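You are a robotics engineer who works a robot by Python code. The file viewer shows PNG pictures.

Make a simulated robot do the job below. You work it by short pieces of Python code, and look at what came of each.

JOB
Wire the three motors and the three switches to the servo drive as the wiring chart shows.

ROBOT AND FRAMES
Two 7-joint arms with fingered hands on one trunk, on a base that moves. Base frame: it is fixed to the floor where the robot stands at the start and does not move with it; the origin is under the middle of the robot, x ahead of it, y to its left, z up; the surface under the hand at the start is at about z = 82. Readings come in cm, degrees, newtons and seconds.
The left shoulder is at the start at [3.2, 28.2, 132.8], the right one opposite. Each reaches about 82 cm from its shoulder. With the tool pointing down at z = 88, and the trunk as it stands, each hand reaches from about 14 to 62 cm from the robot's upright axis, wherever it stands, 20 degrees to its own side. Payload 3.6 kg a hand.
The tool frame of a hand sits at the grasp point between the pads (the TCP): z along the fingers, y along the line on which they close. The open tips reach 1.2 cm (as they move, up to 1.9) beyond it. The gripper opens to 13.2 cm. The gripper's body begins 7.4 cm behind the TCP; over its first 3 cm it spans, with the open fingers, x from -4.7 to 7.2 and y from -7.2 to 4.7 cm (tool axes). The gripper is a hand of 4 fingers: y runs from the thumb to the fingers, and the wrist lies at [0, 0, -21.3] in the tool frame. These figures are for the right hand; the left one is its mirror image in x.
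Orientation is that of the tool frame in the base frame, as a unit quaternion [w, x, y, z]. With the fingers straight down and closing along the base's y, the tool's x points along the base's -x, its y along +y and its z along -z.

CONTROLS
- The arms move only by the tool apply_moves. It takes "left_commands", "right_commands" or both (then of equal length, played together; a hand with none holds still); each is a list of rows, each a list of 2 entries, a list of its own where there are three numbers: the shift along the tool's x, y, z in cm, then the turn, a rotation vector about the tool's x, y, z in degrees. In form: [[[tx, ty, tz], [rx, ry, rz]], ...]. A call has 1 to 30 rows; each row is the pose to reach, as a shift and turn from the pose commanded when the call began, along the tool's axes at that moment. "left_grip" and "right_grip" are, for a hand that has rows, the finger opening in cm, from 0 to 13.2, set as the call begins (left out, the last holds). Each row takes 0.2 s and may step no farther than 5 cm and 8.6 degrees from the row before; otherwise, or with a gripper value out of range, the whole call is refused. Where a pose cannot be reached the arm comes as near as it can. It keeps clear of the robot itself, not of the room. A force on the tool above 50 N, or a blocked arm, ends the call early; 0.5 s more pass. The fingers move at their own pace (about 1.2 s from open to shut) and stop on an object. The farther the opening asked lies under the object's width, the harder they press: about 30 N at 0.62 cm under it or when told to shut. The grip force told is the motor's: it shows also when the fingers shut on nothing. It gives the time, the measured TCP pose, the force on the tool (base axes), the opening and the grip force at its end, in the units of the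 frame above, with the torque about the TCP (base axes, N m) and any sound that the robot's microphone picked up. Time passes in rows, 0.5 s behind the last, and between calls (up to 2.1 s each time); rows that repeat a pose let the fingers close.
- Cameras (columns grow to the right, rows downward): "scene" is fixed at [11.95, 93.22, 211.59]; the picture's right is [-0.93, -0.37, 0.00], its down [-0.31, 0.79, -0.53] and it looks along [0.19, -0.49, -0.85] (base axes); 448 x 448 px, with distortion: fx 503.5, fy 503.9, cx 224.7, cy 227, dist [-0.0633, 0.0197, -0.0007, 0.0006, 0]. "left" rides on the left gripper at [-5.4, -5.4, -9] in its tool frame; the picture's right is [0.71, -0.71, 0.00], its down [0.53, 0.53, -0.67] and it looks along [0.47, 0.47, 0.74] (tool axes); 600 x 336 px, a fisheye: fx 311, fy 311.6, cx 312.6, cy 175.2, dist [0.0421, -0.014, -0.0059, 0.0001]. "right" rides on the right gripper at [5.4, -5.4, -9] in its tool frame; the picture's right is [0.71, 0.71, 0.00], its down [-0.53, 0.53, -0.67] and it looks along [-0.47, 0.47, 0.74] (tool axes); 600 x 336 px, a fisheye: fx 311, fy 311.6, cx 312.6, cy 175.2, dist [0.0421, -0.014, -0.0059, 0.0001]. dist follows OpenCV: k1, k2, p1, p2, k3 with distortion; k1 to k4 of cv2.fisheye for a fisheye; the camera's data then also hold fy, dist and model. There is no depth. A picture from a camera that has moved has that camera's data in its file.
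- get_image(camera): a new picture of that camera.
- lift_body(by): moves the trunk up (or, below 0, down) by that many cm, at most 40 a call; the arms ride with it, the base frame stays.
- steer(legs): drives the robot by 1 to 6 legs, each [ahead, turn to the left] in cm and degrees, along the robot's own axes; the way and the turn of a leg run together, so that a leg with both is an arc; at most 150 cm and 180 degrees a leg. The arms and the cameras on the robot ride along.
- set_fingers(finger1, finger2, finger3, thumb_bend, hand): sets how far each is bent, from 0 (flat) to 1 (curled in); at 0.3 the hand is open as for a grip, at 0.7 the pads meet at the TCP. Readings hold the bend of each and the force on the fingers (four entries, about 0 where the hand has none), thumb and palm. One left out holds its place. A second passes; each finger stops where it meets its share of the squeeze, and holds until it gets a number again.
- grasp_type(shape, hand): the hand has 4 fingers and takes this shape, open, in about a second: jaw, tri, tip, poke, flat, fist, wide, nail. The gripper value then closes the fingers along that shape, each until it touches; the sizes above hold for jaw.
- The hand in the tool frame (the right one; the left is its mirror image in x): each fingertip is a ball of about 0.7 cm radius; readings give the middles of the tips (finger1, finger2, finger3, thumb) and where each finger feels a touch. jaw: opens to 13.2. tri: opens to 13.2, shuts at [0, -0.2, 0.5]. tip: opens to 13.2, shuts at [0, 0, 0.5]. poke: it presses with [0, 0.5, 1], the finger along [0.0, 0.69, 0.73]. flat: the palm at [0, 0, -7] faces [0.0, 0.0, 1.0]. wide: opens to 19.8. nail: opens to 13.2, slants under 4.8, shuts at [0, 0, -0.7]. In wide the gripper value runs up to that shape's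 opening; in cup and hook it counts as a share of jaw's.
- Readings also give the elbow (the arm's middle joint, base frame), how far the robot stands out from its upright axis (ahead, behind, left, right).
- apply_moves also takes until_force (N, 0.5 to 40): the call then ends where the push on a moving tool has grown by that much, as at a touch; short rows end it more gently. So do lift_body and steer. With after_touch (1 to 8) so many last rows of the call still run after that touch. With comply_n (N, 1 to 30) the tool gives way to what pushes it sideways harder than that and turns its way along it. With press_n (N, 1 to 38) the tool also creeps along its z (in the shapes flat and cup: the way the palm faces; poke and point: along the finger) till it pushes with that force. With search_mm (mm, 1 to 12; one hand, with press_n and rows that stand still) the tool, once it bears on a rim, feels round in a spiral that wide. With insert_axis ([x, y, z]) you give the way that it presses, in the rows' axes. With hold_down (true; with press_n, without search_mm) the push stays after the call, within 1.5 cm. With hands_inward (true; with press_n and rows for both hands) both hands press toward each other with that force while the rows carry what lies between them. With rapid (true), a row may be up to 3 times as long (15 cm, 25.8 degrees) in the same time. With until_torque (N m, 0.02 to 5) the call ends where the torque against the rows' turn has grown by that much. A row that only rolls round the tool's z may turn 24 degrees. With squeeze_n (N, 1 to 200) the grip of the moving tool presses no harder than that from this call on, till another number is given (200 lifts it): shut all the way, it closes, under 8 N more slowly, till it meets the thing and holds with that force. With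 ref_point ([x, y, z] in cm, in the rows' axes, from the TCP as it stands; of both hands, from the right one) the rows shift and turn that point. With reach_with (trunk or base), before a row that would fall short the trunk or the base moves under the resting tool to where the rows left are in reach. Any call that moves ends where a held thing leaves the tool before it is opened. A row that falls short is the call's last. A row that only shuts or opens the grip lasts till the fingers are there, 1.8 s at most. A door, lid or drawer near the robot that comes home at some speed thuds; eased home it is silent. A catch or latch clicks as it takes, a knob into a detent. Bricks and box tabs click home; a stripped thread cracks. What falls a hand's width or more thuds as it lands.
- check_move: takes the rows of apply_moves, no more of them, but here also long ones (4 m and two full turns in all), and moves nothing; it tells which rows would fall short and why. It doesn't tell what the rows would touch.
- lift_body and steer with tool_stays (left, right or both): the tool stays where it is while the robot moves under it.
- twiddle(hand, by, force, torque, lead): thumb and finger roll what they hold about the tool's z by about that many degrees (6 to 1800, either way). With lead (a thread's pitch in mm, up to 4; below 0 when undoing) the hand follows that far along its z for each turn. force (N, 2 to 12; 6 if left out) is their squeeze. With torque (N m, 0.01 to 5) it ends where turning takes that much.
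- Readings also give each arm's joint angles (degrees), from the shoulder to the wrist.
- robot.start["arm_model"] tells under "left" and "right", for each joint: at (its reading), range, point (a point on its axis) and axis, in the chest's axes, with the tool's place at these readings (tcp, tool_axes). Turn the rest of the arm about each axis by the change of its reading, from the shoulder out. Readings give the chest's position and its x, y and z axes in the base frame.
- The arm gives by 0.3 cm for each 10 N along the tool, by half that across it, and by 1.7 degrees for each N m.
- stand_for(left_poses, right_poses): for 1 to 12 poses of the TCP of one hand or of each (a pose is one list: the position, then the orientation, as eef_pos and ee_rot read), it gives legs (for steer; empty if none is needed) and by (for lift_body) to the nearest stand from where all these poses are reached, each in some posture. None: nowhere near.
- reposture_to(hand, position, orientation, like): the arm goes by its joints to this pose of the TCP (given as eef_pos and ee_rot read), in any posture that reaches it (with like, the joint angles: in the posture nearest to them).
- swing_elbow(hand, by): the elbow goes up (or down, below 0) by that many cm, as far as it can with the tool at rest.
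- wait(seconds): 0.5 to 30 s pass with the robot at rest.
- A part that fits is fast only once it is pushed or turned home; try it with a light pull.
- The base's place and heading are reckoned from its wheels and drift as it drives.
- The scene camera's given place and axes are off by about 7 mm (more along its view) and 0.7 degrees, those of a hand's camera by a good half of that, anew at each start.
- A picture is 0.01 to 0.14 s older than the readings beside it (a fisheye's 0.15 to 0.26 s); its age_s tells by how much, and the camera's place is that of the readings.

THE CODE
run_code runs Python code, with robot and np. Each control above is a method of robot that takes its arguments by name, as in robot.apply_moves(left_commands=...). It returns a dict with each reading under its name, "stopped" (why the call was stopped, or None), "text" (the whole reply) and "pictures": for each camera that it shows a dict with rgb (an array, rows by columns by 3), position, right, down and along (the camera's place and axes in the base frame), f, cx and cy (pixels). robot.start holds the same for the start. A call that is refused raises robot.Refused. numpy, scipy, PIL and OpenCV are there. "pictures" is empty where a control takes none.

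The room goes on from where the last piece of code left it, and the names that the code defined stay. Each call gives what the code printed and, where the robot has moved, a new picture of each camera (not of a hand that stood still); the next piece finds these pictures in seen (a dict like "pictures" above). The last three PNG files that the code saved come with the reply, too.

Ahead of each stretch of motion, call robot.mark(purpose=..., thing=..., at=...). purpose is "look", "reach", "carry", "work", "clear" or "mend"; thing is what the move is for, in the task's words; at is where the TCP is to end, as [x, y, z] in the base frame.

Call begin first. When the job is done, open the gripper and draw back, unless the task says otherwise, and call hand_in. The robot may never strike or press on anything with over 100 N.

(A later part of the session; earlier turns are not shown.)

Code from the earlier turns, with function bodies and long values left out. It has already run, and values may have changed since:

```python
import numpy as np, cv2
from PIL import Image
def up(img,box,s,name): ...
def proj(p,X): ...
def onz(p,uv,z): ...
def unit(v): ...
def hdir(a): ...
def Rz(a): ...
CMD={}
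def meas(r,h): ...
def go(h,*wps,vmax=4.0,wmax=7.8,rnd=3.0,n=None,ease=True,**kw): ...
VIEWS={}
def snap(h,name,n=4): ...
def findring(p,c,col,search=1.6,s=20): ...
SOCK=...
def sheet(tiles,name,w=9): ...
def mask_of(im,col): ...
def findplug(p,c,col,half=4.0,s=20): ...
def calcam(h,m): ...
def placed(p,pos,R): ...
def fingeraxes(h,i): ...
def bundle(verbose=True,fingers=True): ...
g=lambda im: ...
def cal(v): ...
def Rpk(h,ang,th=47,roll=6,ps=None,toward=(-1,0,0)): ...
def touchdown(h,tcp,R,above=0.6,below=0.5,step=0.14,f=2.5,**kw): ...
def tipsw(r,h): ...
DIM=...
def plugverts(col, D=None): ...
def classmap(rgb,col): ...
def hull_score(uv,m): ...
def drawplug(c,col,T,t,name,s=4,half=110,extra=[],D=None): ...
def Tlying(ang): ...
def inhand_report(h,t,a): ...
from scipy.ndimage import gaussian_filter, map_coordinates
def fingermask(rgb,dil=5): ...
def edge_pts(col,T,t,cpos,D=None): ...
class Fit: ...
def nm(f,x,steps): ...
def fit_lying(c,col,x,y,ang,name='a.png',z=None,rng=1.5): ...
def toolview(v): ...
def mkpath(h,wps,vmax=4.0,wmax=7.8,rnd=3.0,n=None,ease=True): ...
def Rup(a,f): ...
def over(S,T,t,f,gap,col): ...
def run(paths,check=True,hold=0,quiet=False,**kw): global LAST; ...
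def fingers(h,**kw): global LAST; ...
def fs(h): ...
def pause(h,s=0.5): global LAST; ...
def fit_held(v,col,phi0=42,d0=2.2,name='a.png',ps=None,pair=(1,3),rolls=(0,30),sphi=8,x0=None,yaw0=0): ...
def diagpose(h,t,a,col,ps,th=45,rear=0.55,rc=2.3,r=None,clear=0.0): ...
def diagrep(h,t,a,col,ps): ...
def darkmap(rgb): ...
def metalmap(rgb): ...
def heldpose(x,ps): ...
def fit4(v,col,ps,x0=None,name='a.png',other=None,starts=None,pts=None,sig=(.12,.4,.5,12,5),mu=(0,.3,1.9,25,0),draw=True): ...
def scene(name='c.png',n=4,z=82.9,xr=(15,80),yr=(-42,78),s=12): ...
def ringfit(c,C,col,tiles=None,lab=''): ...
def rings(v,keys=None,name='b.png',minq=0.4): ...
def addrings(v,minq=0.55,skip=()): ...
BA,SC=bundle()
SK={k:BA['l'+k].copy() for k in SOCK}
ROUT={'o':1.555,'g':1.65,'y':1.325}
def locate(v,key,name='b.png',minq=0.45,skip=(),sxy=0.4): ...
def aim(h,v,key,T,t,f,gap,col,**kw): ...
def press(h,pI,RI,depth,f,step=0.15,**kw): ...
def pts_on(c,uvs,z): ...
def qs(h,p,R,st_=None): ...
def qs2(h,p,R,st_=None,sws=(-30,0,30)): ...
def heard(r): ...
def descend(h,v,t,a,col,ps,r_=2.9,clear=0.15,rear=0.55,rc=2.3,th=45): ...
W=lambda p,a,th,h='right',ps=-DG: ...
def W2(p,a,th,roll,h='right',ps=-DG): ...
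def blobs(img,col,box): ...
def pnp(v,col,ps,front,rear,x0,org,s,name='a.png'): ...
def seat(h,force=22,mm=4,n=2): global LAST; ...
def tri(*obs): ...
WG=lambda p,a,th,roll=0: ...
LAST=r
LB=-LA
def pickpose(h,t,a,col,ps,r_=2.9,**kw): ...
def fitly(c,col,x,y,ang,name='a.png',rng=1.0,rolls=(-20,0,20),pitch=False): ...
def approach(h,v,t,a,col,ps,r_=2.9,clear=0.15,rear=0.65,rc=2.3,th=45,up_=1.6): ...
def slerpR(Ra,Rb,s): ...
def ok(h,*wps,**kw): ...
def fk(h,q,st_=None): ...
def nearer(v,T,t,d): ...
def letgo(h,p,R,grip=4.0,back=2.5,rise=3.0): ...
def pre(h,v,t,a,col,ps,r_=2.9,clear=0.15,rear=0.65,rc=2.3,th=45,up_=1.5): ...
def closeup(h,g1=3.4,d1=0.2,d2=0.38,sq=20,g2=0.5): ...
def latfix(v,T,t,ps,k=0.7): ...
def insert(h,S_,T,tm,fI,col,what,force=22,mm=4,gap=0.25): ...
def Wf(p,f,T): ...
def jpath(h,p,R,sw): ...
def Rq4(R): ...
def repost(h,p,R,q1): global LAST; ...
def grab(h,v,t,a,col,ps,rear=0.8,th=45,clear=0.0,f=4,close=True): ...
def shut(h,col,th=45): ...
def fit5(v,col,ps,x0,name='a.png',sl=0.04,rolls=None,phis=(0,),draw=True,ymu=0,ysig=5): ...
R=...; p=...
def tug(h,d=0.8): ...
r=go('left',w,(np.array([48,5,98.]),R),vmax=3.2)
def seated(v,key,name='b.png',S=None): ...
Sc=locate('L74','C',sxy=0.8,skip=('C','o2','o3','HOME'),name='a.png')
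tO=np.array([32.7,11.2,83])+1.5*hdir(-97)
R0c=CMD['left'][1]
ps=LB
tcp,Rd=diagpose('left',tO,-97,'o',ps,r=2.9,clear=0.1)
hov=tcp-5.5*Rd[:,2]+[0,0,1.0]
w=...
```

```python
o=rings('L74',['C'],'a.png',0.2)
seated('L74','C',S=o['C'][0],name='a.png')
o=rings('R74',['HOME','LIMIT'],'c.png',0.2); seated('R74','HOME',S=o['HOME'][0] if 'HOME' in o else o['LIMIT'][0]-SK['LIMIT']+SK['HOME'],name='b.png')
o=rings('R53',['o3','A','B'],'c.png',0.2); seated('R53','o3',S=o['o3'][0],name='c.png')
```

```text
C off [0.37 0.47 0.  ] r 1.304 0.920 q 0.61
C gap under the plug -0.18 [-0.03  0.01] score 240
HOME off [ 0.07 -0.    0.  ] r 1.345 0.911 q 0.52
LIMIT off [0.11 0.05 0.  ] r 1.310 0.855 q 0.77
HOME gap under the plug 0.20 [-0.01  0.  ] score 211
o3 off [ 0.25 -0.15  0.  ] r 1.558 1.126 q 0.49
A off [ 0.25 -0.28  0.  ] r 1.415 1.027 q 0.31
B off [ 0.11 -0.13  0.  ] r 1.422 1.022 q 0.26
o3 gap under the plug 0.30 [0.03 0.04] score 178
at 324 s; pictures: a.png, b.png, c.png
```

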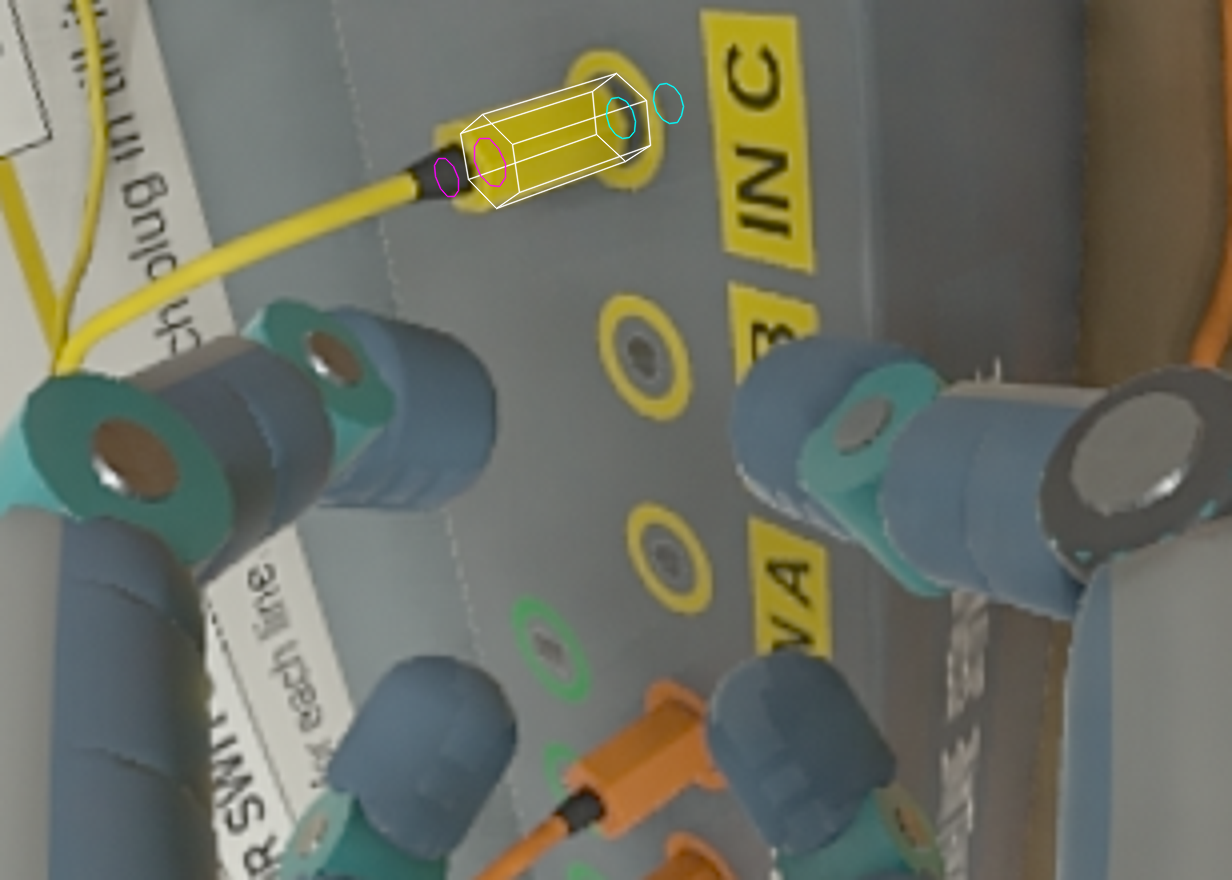

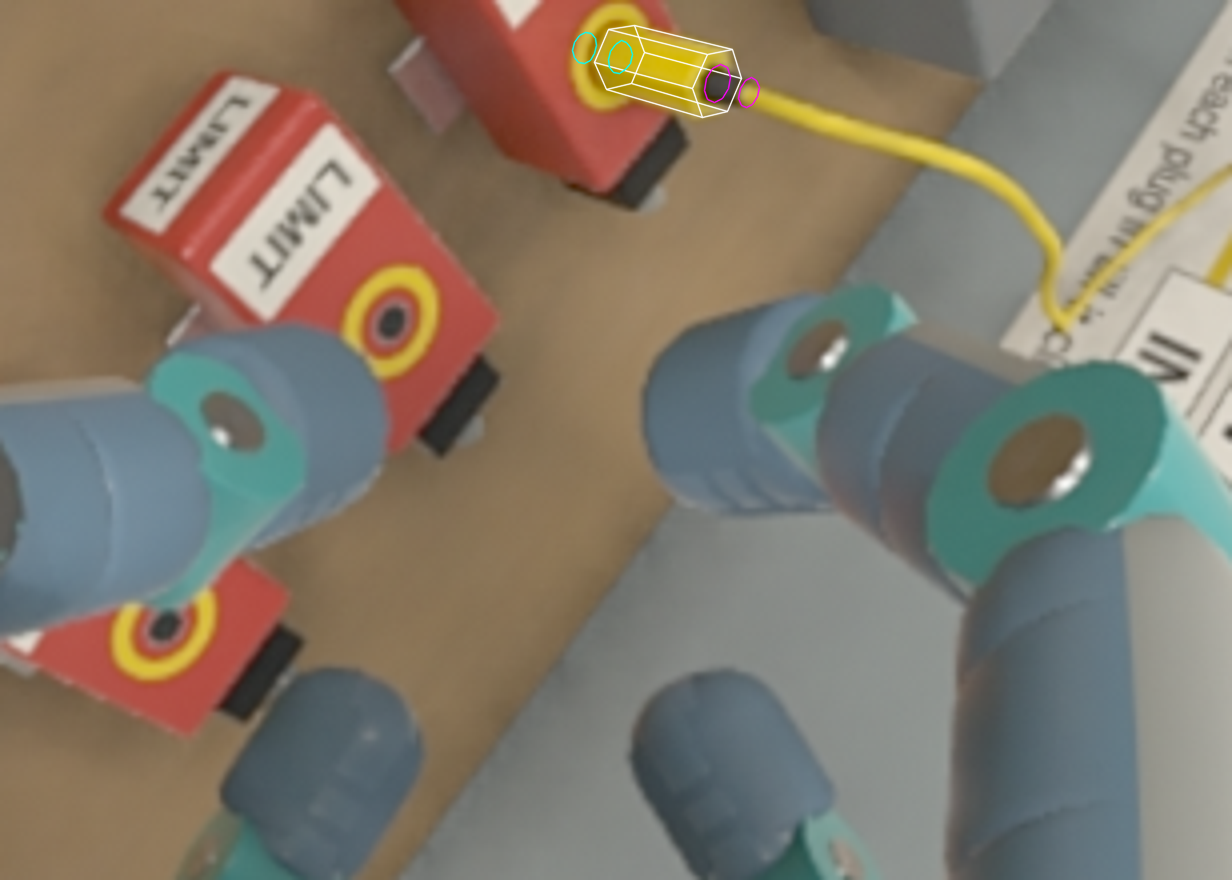

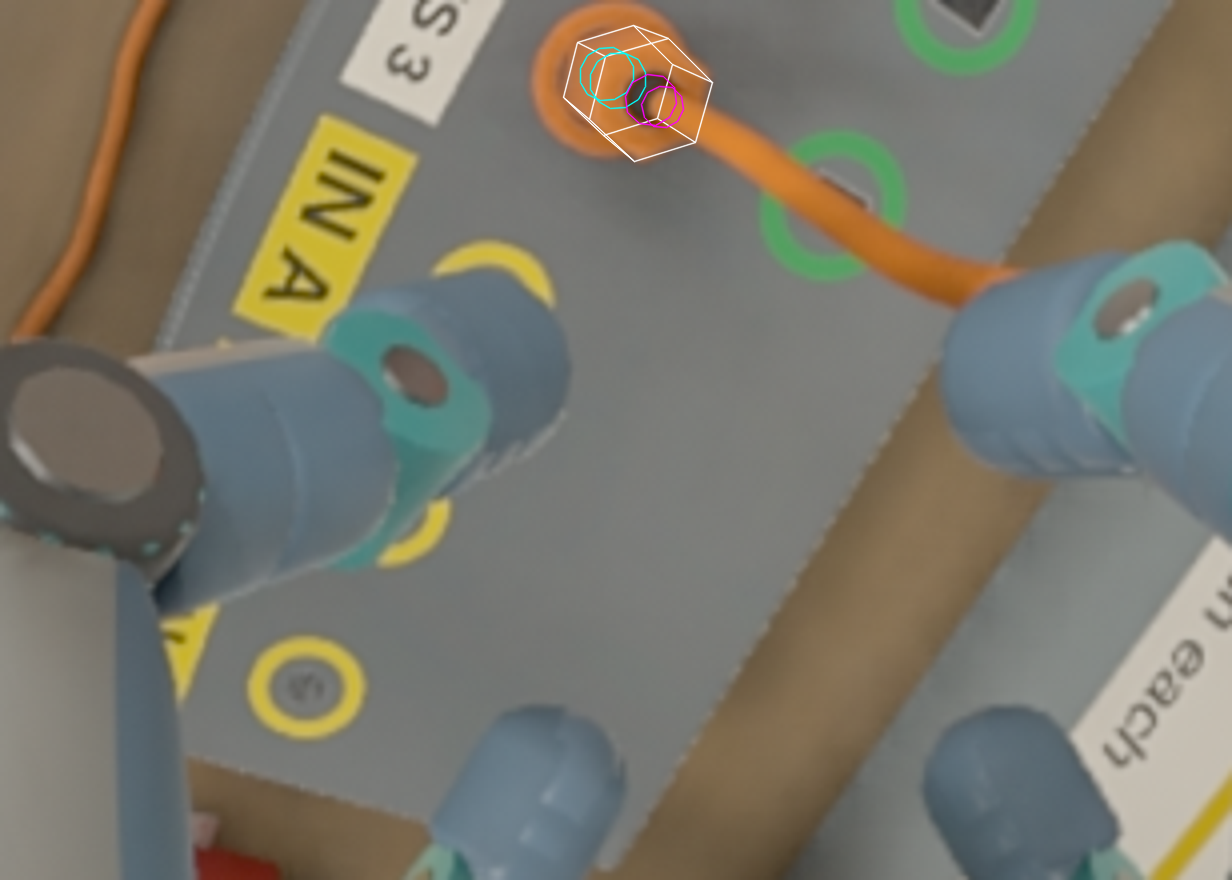

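```python
c=cal('L74'); im=np.array(Image.fromarray(np.uint8(g(c['rgb']))).crop((250,10,370,250)).resize((720,1440),Image.LANCZOS))
for k,col in (('C','y'),('o3','o'),('o2','o')):
    S=SK[k]+[0.37,0.52,0]; V=plugverts(col)
    for gp,cl in ((0,(255,0,255)),(0.3,(0,255,255))):
        for zz,rr in ((gp+3.0,DIM[col]['R']*0.95),):
            P=np.array([S+[rr*np.cos(a_),rr*np.sin(a_),zz] for a_ in np.linspace(0,6.283,30)]); u=((proj(c,P)-[250,10]+.5)*6).astype(np.int32); cv2.polylines(im,[u],True,cl,1)
    P=np.array([S+[ROUT[col]*np.cos(a_),ROUT[col]*np.sin(a_),0] for a_ in np.linspace(0,6.283,30)]); u=((proj(c,P)-[250,10]+.5)*6).astype(np.int32); cv2.polylines(im,[u],True,(255,255,255),1)
Image.fromarray(np.concatenate([im[:600],im[840:]],1)).save('a.png')
```

```text
at 324 s; pictures: a.png
```

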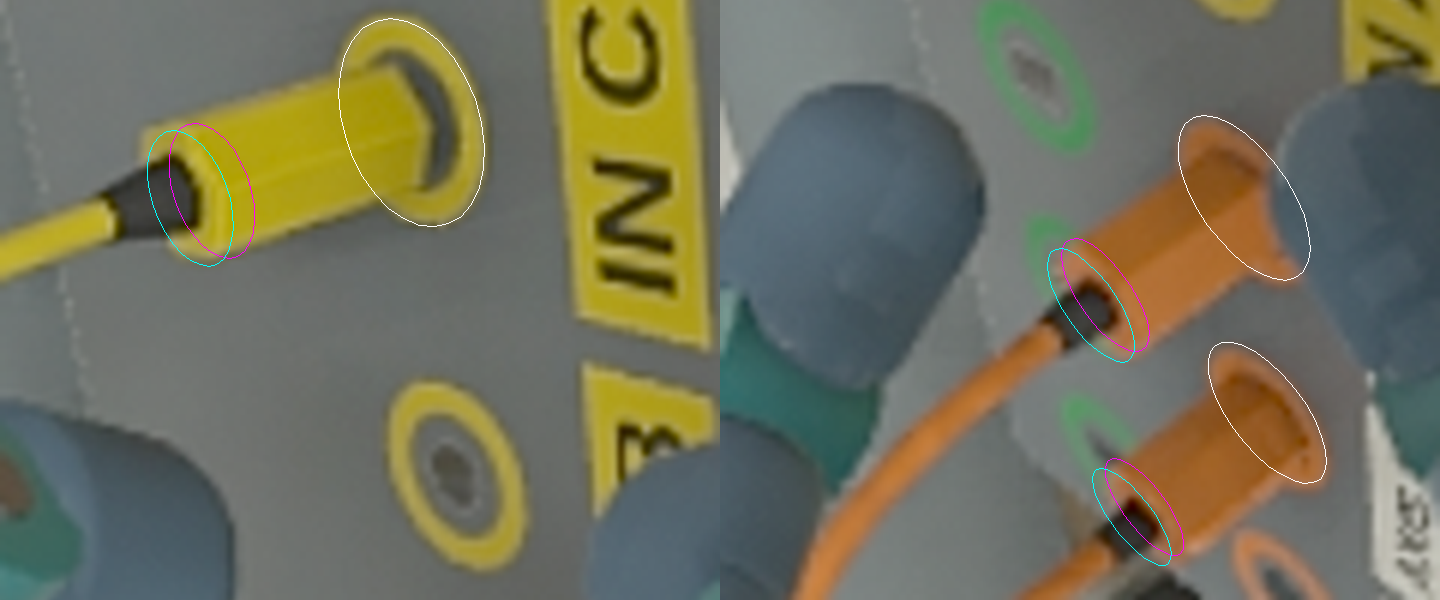

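```python
pC,RC=p.copy(),CMD['left'][1].copy(); RC=VIEWS['L74']['cmd'][1]; print(pC)
fd=unit(np.array([*RC[:2,2],0]))
robot.mark(purpose='mend',thing='yellow plug in IN C',at=pC.round(1).tolist())
r=go('left',(pC+[0,0,3.6]-2.5*fd,RC),(pC+[0,0,1.0]-0.3*fd,RC),(pC+[0.05,0,0.5],RC),vmax=2.2,rnd=1.0); fs('left')
snap('left','L75',2); up(g(VIEWS['L75']['rgb']),(230,50,410,200),7,'a.png')
```

```text
[56.64  3.62 91.2 ]
left at [56.85  3.66 91.62] err [ 0.16  0.04 -0.08] ang 0.13 F [-0.2, -0.9, -0.2] elbow [46.67, 31.35, 115.04] q [68.0, 39.7, -89.8, 115.6, 19.6, -90.4, 151.2]
t 325.4 bend [0.59, 0.59, 0.6, 0.59] ff [0.0, 0.1, 0.0, 0.0, 0.0, 0.1] tips [[-2.43, 0.04, 0.49], [-0.01, 2.47, 0.46], [2.49, 0.0, 0.57], [0.02, -2.37, 0.5]] touch None F [-0.2, -0.9, -0.2]
at 325 s; pictures: scene, left, a.png
```

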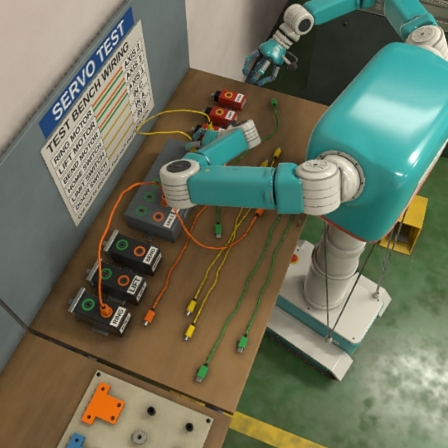

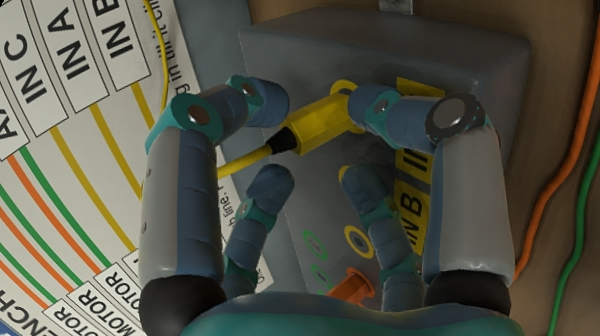

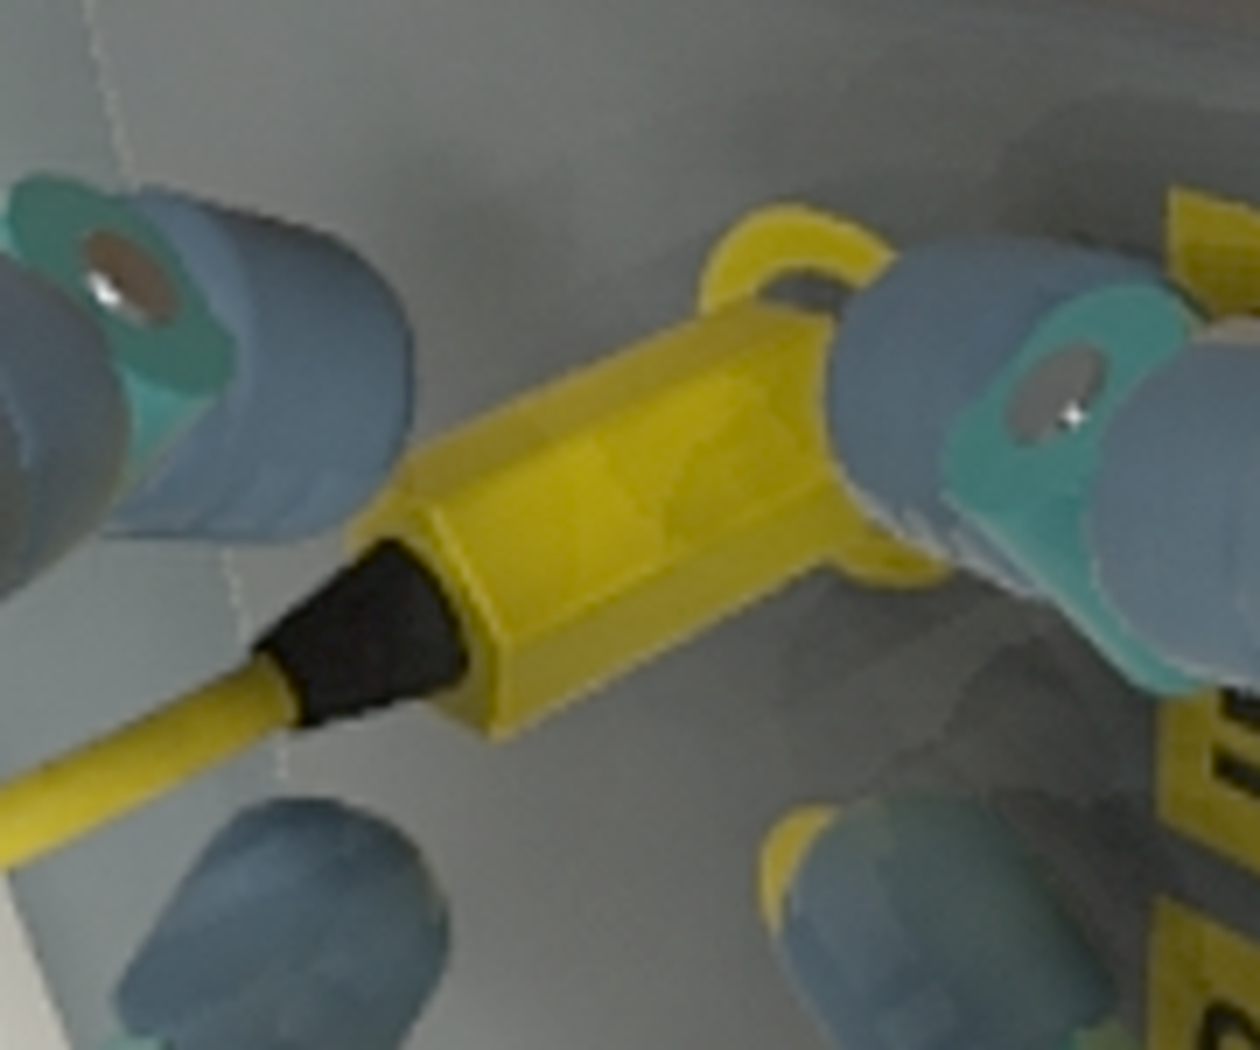

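```python
p,R=CMD['left']
r=run({'left':[(p-[0.1,0,0.2],R)]},left_grip=0.5,quiet=True); fs('left'); p,R=CMD['left']; z0=meas(r,'left')[0][2]
snap('left','L76',2)
r=press('left',p,R,2.0,15,step=0.25); fs('left'); heard(r); print(r['stopped'],z0)
snap('left','L77',2)
box=(250,60,390,190); ims=[Image.fromarray(np.uint8(g(VIEWS[v]['rgb']))).crop(box).resize((700,650),Image.LANCZOS) for v in ('L76','L77')]
o=Image.new('RGB',(1400,650)); o.paste(ims[0],(0,0)); o.paste(ims[1],(700,0)); o.save('a.png')
```

```text
t 326.8 bend [0.63, 0.67, 0.73, 0.67] ff [22.2, 17.2, 17.2, 0.0, 0.1, 0.0] tips [[-1.79, 0.0, 0.71], [-0.01, 1.28, 0.38], [0.49, -0.05, 0.04], [0.07, -0.73, 0.21]] touch [[-1.51, 0.11, 0.43], [-0.28, 1.03, 0.47], [0.18, 0.0, 0.55], None] F [-4.0, 0.3, 1.5]
left at [56.47  3.52 91.16] err [-0.17 -0.11  1.68] ang 0.40 F [-3.6, 0.7, 3.7] elbow [46.34, 31.21, 114.13] q [66.8, 38.9, -89.8, 115.0, 17.9, -90.6, 151.4]
t 328.8 bend [0.63, 0.67, 0.73, 0.67] ff [21.3, 20.2, 0.1, 0.0, 0.0, 0.0] tips [[-1.79, 0.0, 0.71], [-0.04, 1.28, 0.48], [0.45, -0.05, -0.07], [-0.02, -0.58, 0.19]] touch [[-1.5, 0.22, 0.44], [-0.32, 1.11, 0.58], None, None] F [-3.6, 0.7, 3.7]
stopped in row 7 (left hand): the force on the tool changed by as much as was asked; the commanded pose now lies on the row's line, as far along as the tool got 91.49
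at 329 s; pictures: scene, left, a.png
```

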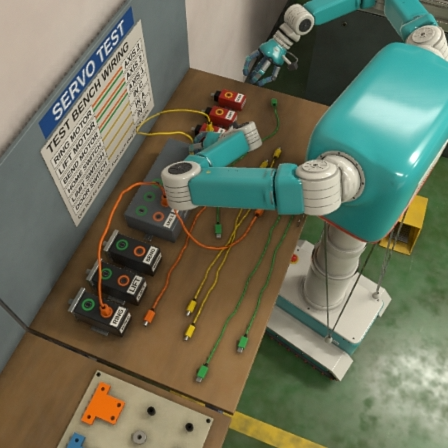

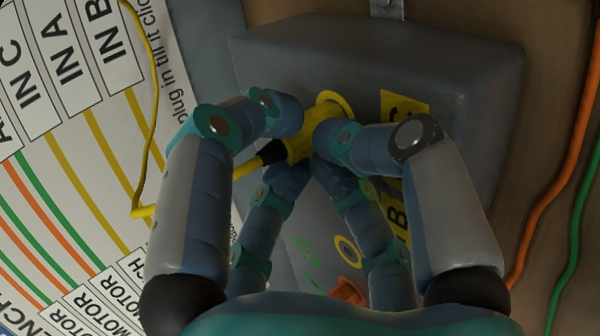

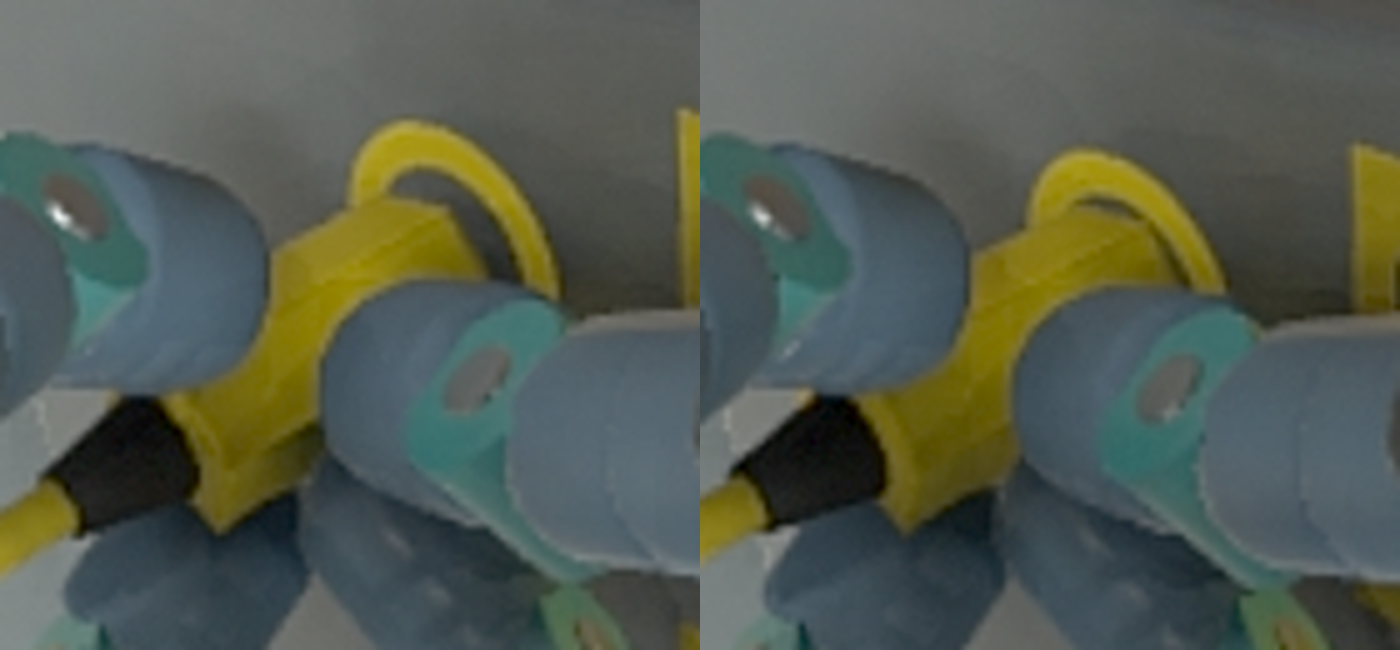

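```python
def letgo(h,grip=4.0,back=2.5,rise=3.5):
    p,R=CMD[h]; z=R[:,2]; fd=unit(np.array([z[0],z[1],0]))
    r=run({h:[(p+[0,0,0.1],R),(p+[0,0,0.2],R)]},**{h+'_grip':grip},quiet=True); fs(h)
    return [(p+[0,0,1.0]-0.25*fd,R),(p+[0,0,0.8+rise]-back*fd,R)]
robot.mark(purpose='clear',thing='yellow plug in IN C',at=[52,4,97])
w=letgo('left',3.5)
r=go('left',*w,vmax=2.0,rnd=0.5); fs('left'); heard(r)
snap('left','L78',2); up(g(VIEWS['L78']['rgb']),(230,0,430,150),6,'a.png')
R0c=CMD['left'][1]
for k,w in enumerate([[([52,8,99],0.4),([46,10,97],0.9)],[([50,0,98],0.5),([43,3,95],1.0)],[([50,4,97],0.6),([42,7,93],1.0)]]):
    ap=[(np.array(p,float),slerpR(R0c,Rd,s)) for p,s in w]+[(hov,Rd)]
    print(k,ok('left',*ap,(tcp,Rd)))
print(qs2('left',hov,Rd))
```

```text
t 331.3 bend [0.59, 0.59, 0.6, 0.6] ff [0.1, 0.0, 0.1, 0.1, 4.6, 0.0] tips [[-2.44, -0.02, 0.52], [0.02, 2.39, 0.53], [2.43, 0.0, 0.46], [-0.04, -2.16, 0.45]] touch [None, None, None, [0.33, -2.3, 1.17]] F [0.0, 2.1, 3.7]
left at [54.27  3.84 95.39] err [ 0.29  0.16 -0.07] ang 0.50 F [0.0, 0.2, -0.5] elbow [46.97, 31.46, 115.91] q [69.7, 40.4, -86.8, 123.6, 22.7, -98.2, 151.4]
t 332.7 bend [0.59, 0.59, 0.6, 0.59] ff [0.0, 0.1, 0.1, 0.0, 0.1, 0.1] tips [[-2.44, -0.02, 0.52], [0.02, 2.39, 0.53], [2.43, 0.0, 0.46], [0.05, -2.54, 0.56]] touch None F [0.0, 0.2, -0.5]
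0 every row is in reach
1 every row is in reach
2 every row is in reach
d25 -30:[-20, 48, -10, 141, 74, -70, -3]! 0:[-7, 74, -32, 141, 77, -42, 6]! 30:[50, 87, -96, 141, 67, -14, 25]!
at 333 s; pictures: scene, left, a.png
```

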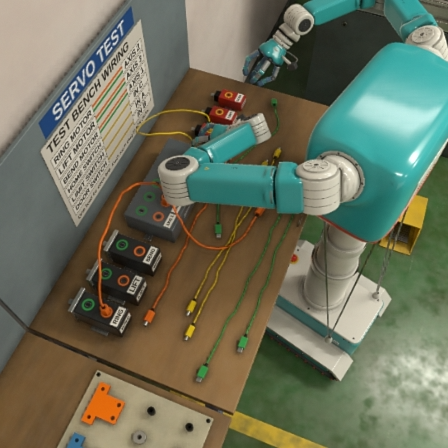

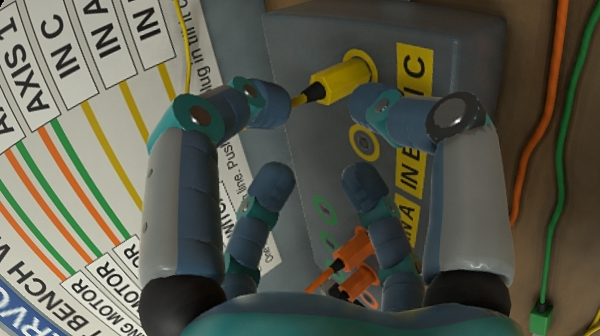

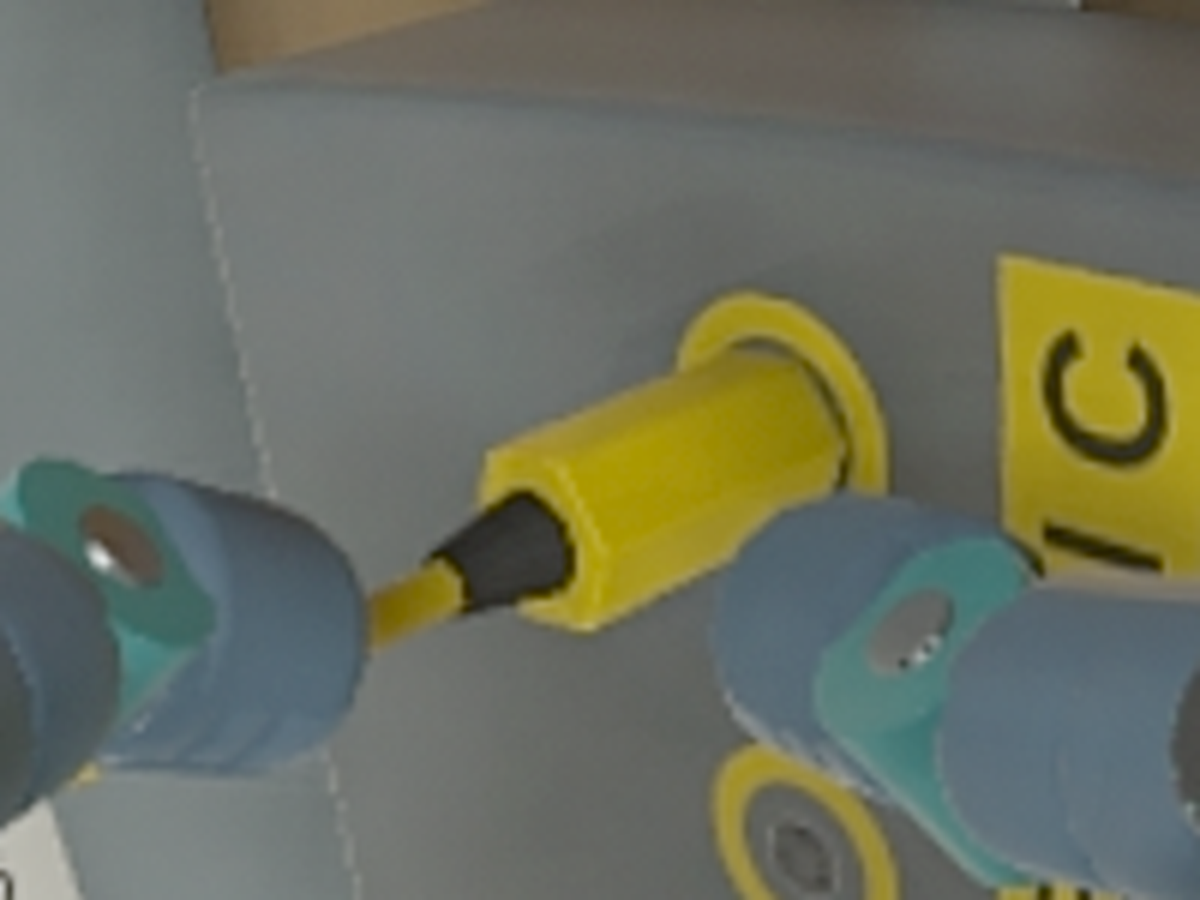

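```python
robot.mark(purpose='reach',thing='orange lead for LIFT - AXIS 3: free plug',at=tcp.round(1).tolist())
hov=tcp-4.5*Rd[:,2]+[0,0,0.8]
ap=[(np.array(p,float),slerpR(R0c,Rd,s)) for p,s in [([50,4,97],0.5),([42,8,93],0.97)]]+[(hov,Rd)]
r=go('left',*ap,left_grip=4.3,hold=1); fs('left')
snap('left','L79'); t,a=fitly(cal('L79'),'o',32.7,11.2,-97,'a.png',rolls=(-20,0,20))
```

```text
left at [33.34 14.67 88.58] err [ 0.22  0.04 -0.07] ang 0.32 F [-0.9, -0.1, 0.3] elbow [37.67, 50.28, 123.64] q [66.7, 81.5, -119.3, 138.9, 11.8, -7.3, 79.6]
t 336.7 bend [0.57, 0.57, 0.57, 0.57] ff [0.1, 0.0, 0.0, 0.1, 0.1, 0.0] tips [[-2.73, -0.03, 0.51], [-0.01, 2.84, 0.51], [2.8, -0.03, 0.5], [-0.03, -2.76, 0.52]] touch None F [-0.9, -0.1, 0.3]
plug centre [32.7  11.77] z 83.04 ang -96.1 roll 4  score 186
at 337 s; pictures: scene, left, a.png
```

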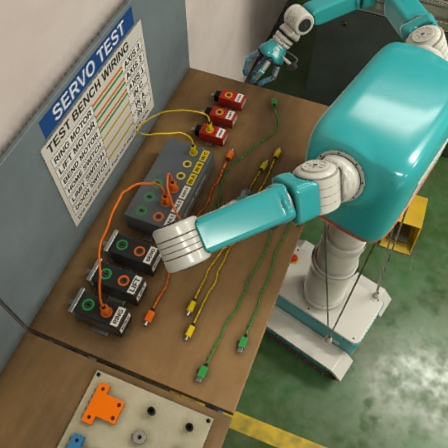

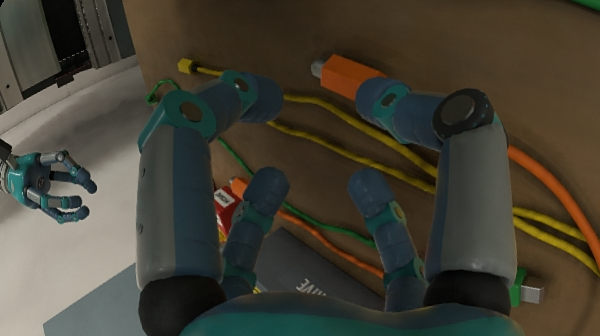

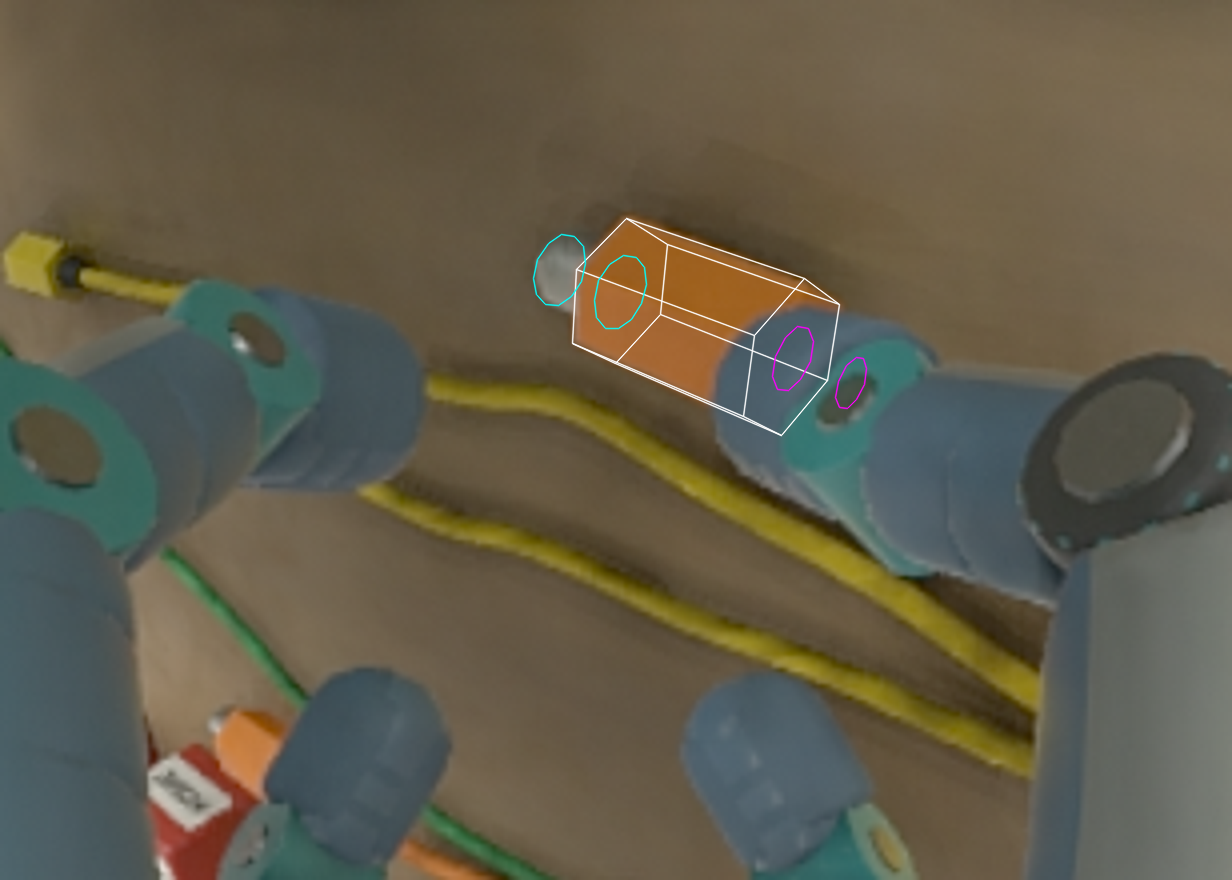

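```python
grab('left','L79',t,a,'o',LB,close=False,rear=0.75,clear=0.1)
t2,a2=fitly(cal('L79d'),'o',32.7,11.8,-96,'a.png',rng=0.5); diagrep('left',t2,a2,'o',LB); print(LAST['left_joint angles'])
```

```text
rear tips from rear end 0.73, plug left of middle by 0.08, heading off 0.2
tips z [85.56 85.61 82.78 82.84] F [0.8, 0.3, 3.0] ff [0.0, 0.0, 0.0, 0.1, 0.9, 0.0] None
plug centre [32.64 11.83] z 83.00 ang -97.9 roll 0  score 267
rear tips from rear end 0.79, plug left of middle by 0.01, heading off -1.5
[53.9, 72.9, -108.9, 134.2, 8.3, -13.4, 81.7]
at 339 s; pictures: scene, left, a.png
```

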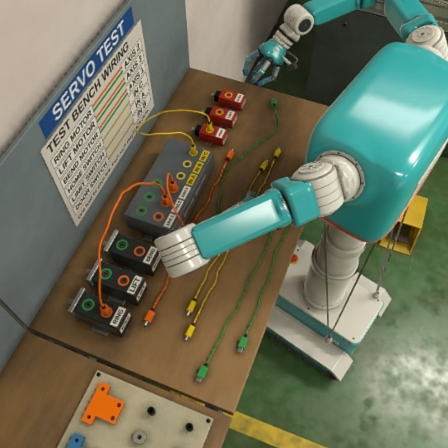

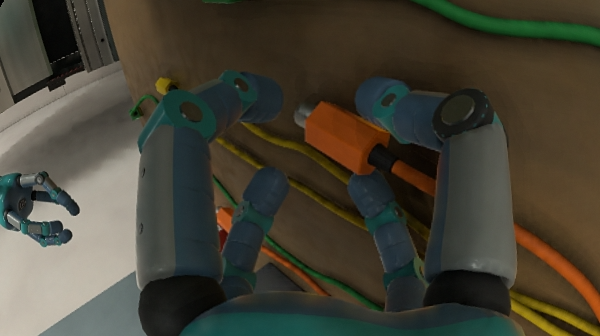

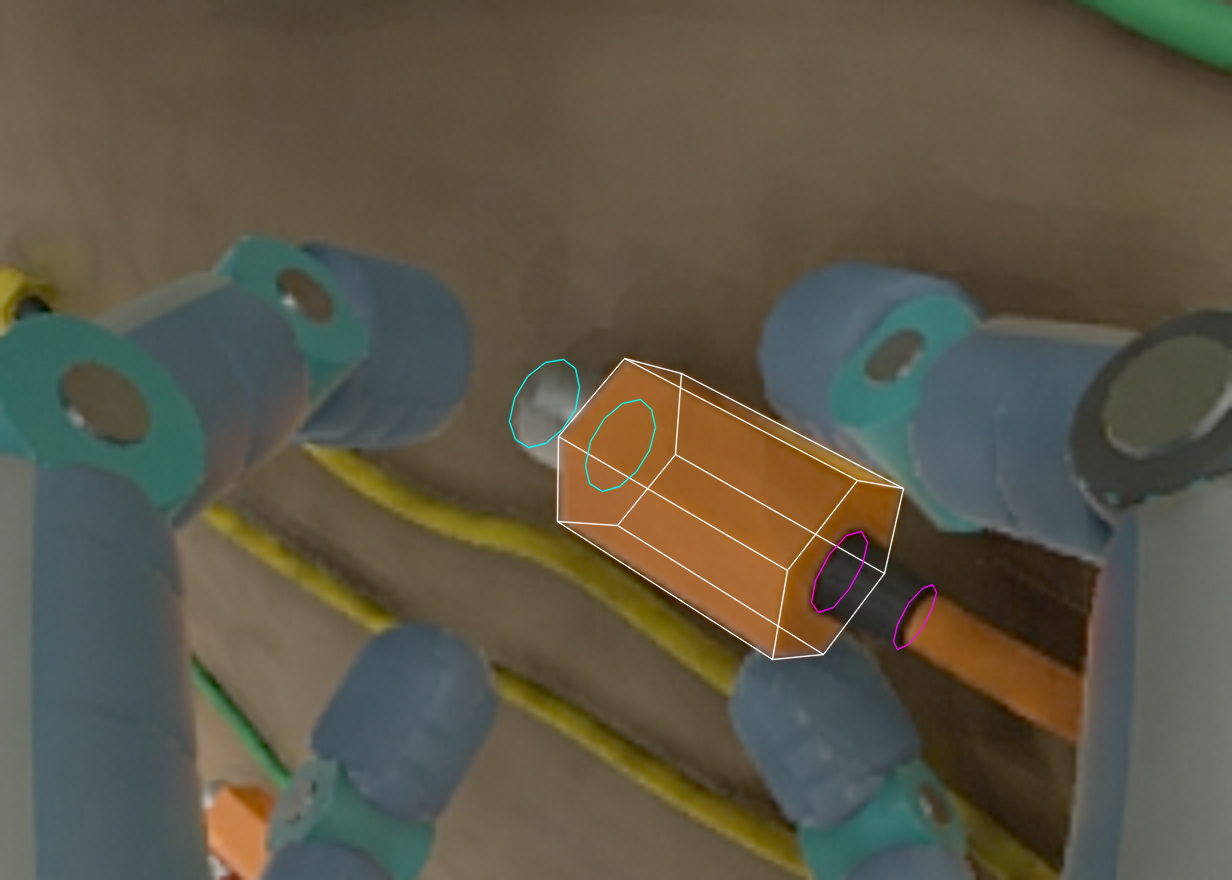

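```python
r=shut('left','o')
p,R=CMD['left']
robot.mark(purpose='carry',thing='orange lead for LIFT - AXIS 3: plug to LIFT',at=[58.5,49,93])
r=go('left',(p+[0.5,0,2],R),(p+[2,0,4],R),vmax=1.8,rnd=1,hold=1); fs('left')
snap('left','L80'); T,tt,xh=fit5('L80','o',LB,[0,0.95,1.9,3.3,0,0])
for f in (100,120,140,160): print(f,qs2('left',*over(SK['oL'],T,tt,f,0.4,'o'),sws=(0,30)))
```

```text
t 339.4 bend [0.69, 0.7, 0.65, 0.61] ff [3.0, 2.4, 6.2, 0.0, 6.1, 0.1] tips [[-1.24, 0.07, -0.03], [0.03, 1.18, 0.03], [1.74, 0.03, 0.18], [-0.05, -1.87, 0.34]] touch [[-0.97, -0.11, 0.59], [-0.24, 0.8, 0.49], [1.32, -0.26, 0.06], [0.09, -1.56, 0.22]] F [0.3, -0.6, -0.5]
t 341.0 bend [0.68, 0.68, 0.64, 0.63] ff [8.7, 9.0, 12.1, 0.1, 12.7, 0.0] tips [[-1.38, -0.05, 0.38], [-0.02, 1.22, 0.32], [1.7, -0.09, 0.46], [-0.07, -1.69, 0.44]] touch [[-0.87, 0.03, 0.7], [-0.23, 0.85, 0.71], [1.34, -0.14, 0.33], [0.08, -1.33, 0.35]] F [0.0, -0.3, 0.4]
left at [34.55 11.79 88.24] err [-0.04 -0.02 -0.02] ang 0.21 F [-0.5, -0.4, -1.2] elbow [39.53, 48.33, 122.42] q [67.1, 76.1, -115.9, 137.7, 12.1, -11.1, 84.7]
t 342.7 bend [0.68, 0.68, 0.65, 0.63] ff [8.3, 9.2, 12.0, 0.1, 12.8, 0.1] tips [[-1.14, 0.02, 0.26], [-0.02, 1.22, 0.32], [1.7, -0.09, 0.46], [-0.01, -1.72, 0.54]] touch [[-0.87, 0.05, 0.56], [-0.22, 0.86, 0.61], [1.22, -0.06, 0.3], [0.06, -1.32, 0.35]] F [-0.5, -0.4, -1.2]
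held: phi 30.8 yaw -0.5 roll 3 score 108 pinch lat -0.03 norm -0.79 behind front 2.26 tip [-0.85  0.87  3.06]
100 d46 0:[34, 76, -42, 90, 58, -103, -3] 30:[75, 83, -101, 90, 79, -82, 5]
120 d50 0:[42, 72, -47, 78, 65, -107, 10] 30:[74, 78, -99, 78, 89, -88, 14]
140 d54 0:[47, 69, -51, 64, 72, -109, 21] 30:[72, 73, -98, 64, 97, -93, 22]
160 d57 0:[51, 66, -53, 51, 79, -111, 31] 30:[70, 70, -95, 51, 105, -97, 31]
at 343 s; pictures: scene, left, a.png
```

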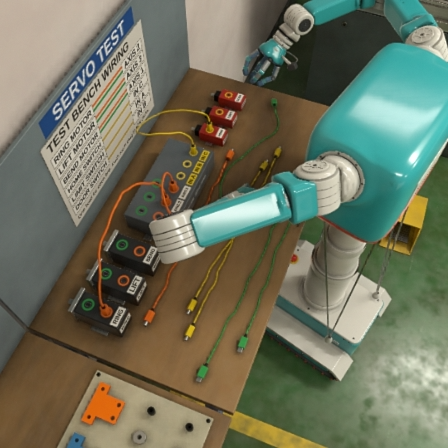

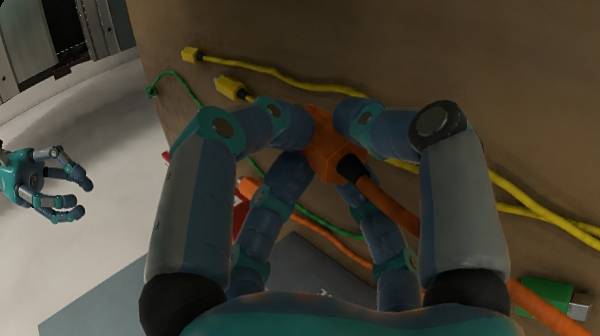

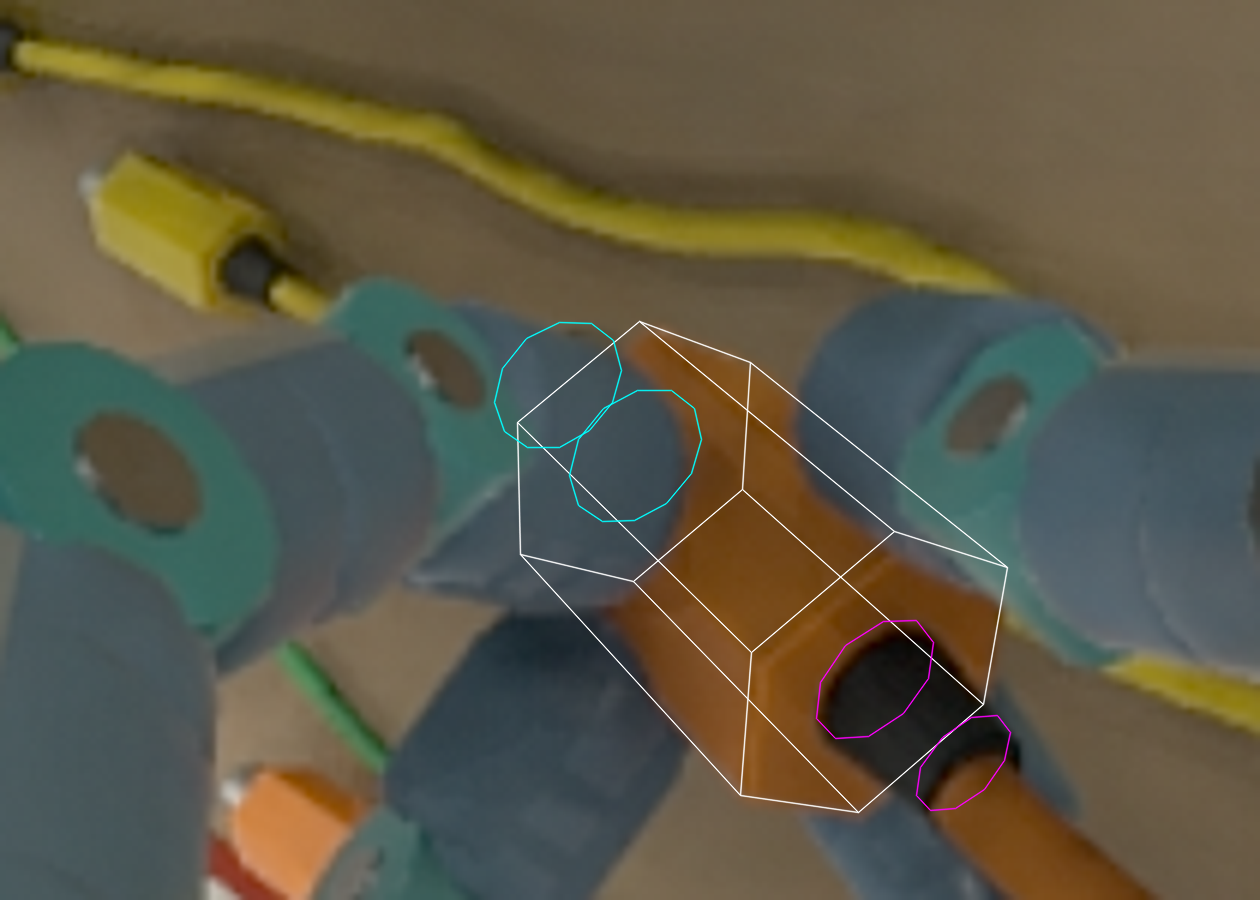

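```python
def cordpts(Sv,pix,views,col='o',zr=(83,115)):
    ms=[(cal(v),gaussian_filter((classmap(cal(v)['rgb'],col)>0).astype(float),1.0)) for v in views]
    for uv in pix:
        zs=np.arange(*zr,0.25); P=np.array([onz(Sv,uv,z) for z in zs]); out=[]
        for c,m in ms:
            u=proj(c,P); ins=(u[:,0]>1)&(u[:,0]<598)&(u[:,1]>1)&(u[:,1]<334); s=np.where(ins,map_coordinates(m,[u[:,1],u[:,0]],order=1),0)
            pk=[i for i in range(1,len(s)-1) if s[i]>0.25 and s[i]>=s[i-1] and s[i]>s[i+1]]; out.append([P[i].round(1).tolist() for i in pk][:3])
        print(uv,out)
top=[(62.5,56),(66,51),(69.5,45),(72.3,38),(73.7,28),(74,21),(71.5,16.5),(67,14.2),(63,14.8)]
pix=[proj(SC,np.array([x,y,82.9])).round(1) for x,y in top]
cordpts(SC,pix,['L65','L71','L72'])
```

```text
[101.9 302.8] [[[59.3, 58.3, 91.0], [58.0, 59.3, 94.2]], [[58.0, 59.3, 94.2]], [[58.2, 59.1, 93.8]]]
[ 99.4 283. ] [[[58.5, 56.8, 100.8]], [[58.5, 56.8, 100.8]], [[58.6, 56.7, 100.5]]]
[ 98.6 261.1] [[[59.6, 53.3, 105.0]], [[59.6, 53.3, 105.0]], [[59.7, 53.2, 104.8]]]
[101.7 238.2] [[[60.7, 48.5, 107.5]], [[60.8, 48.4, 107.2]], [[61.0, 48.3, 107.0]]]
[113.4 210.1] [[[61.1, 41.2, 109.0]], [[61.2, 41.1, 108.8]], [[61.2, 41.1, 108.8]]]
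[123.1 192.2] [[[60.6, 36.5, 110.5]], [], []]
[136.7 183.6] [[], [], []]
[152.8 182.2] [[], [], []]
[163.5 187.5] [[], [], []]
at 343 s; pictures: none, as the robot has not moved
```

```python
p,R=CMD['left']; fI=148
pE,RE=over(SK['oL']+[0,0,0],T,tt,fI,2.0,'o')
for k,car in enumerate([[(np.array([41,14,102.]),slerpR(R,Rup(T[:,2],95),0.5)),Wf([44,32,112],125,T),Wf([47,48,103],145,T),Wf([52,50,96.5],fI,T),(pE,RE)],
  [(np.array([43,14,100.]),slerpR(R,Rup(T[:,2],95),0.6)),Wf([45,30,109],125,T),Wf([47,48,101],145,T),Wf([52,50,96.5],fI,T),(pE,RE)]]):
    print(ok('left',*car,(pE-[0,0,3.5],RE)))
    for p_,R_ in car: print('  ',p_.round(0),qs2('left',p_,R_,sws=(10,40)))
```

```text
every row is in reach
   [ 41.  14. 102.] d28 10:[83, 73, -76, 136, 98, -74, 49] 40:[128, 67, -126, 136, 112, -47, 40]
   [ 44.  32. 112.] d36 10:[91, 84, -77, 119, 115, -118, 60]! 40:[-37, 139, 39, 119, 125, -95, 46]
   [ 47.  48. 103.] d42 10:[38, 95, -43, 102, 95, -113, 43]! 40:[-47, 125, 24, 102, 112, -89, 37]
   [52. 50. 96.] d49 10:[44, 84, -54, 84, 88, -108, 36] 40:[95, 85, -125, 84, 109, -88, 33]
   [58. 50. 94.] d55 10:[57, 72, -67, 60, 84, -106, 26] 40:[82, 72, -114, 60, 110, -91, 24]
every row is in reach
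   [ 43.  14. 100.] d31 10:[83, 66, -79, 129, 96, -81, 50] 40:[121, 61, -122, 129, 109, -54, 43]
   [ 45.  30. 109.] d36 10:[87, 79, -77, 117, 112, -115, 62]! 40:[-48, 143, 46, 117, 124, -92, 49]
   [ 47.  48. 101.] d42 10:[34, 93, -41, 102, 93, -111, 43]! 40:[-54, 124, 29, 102, 111, -88, 38]
   [52. 50. 96.] d49 10:[44, 84, -54, 84, 88, -108, 36] 40:[95, 85, -125, 84, 109, -88, 33]
   [58. 50. 94.] d55 10:[57, 72, -67, 60, 84, -106, 26] 40:[82, 72, -114, 60, 110, -91, 24]
at 343 s; pictures: scene
```

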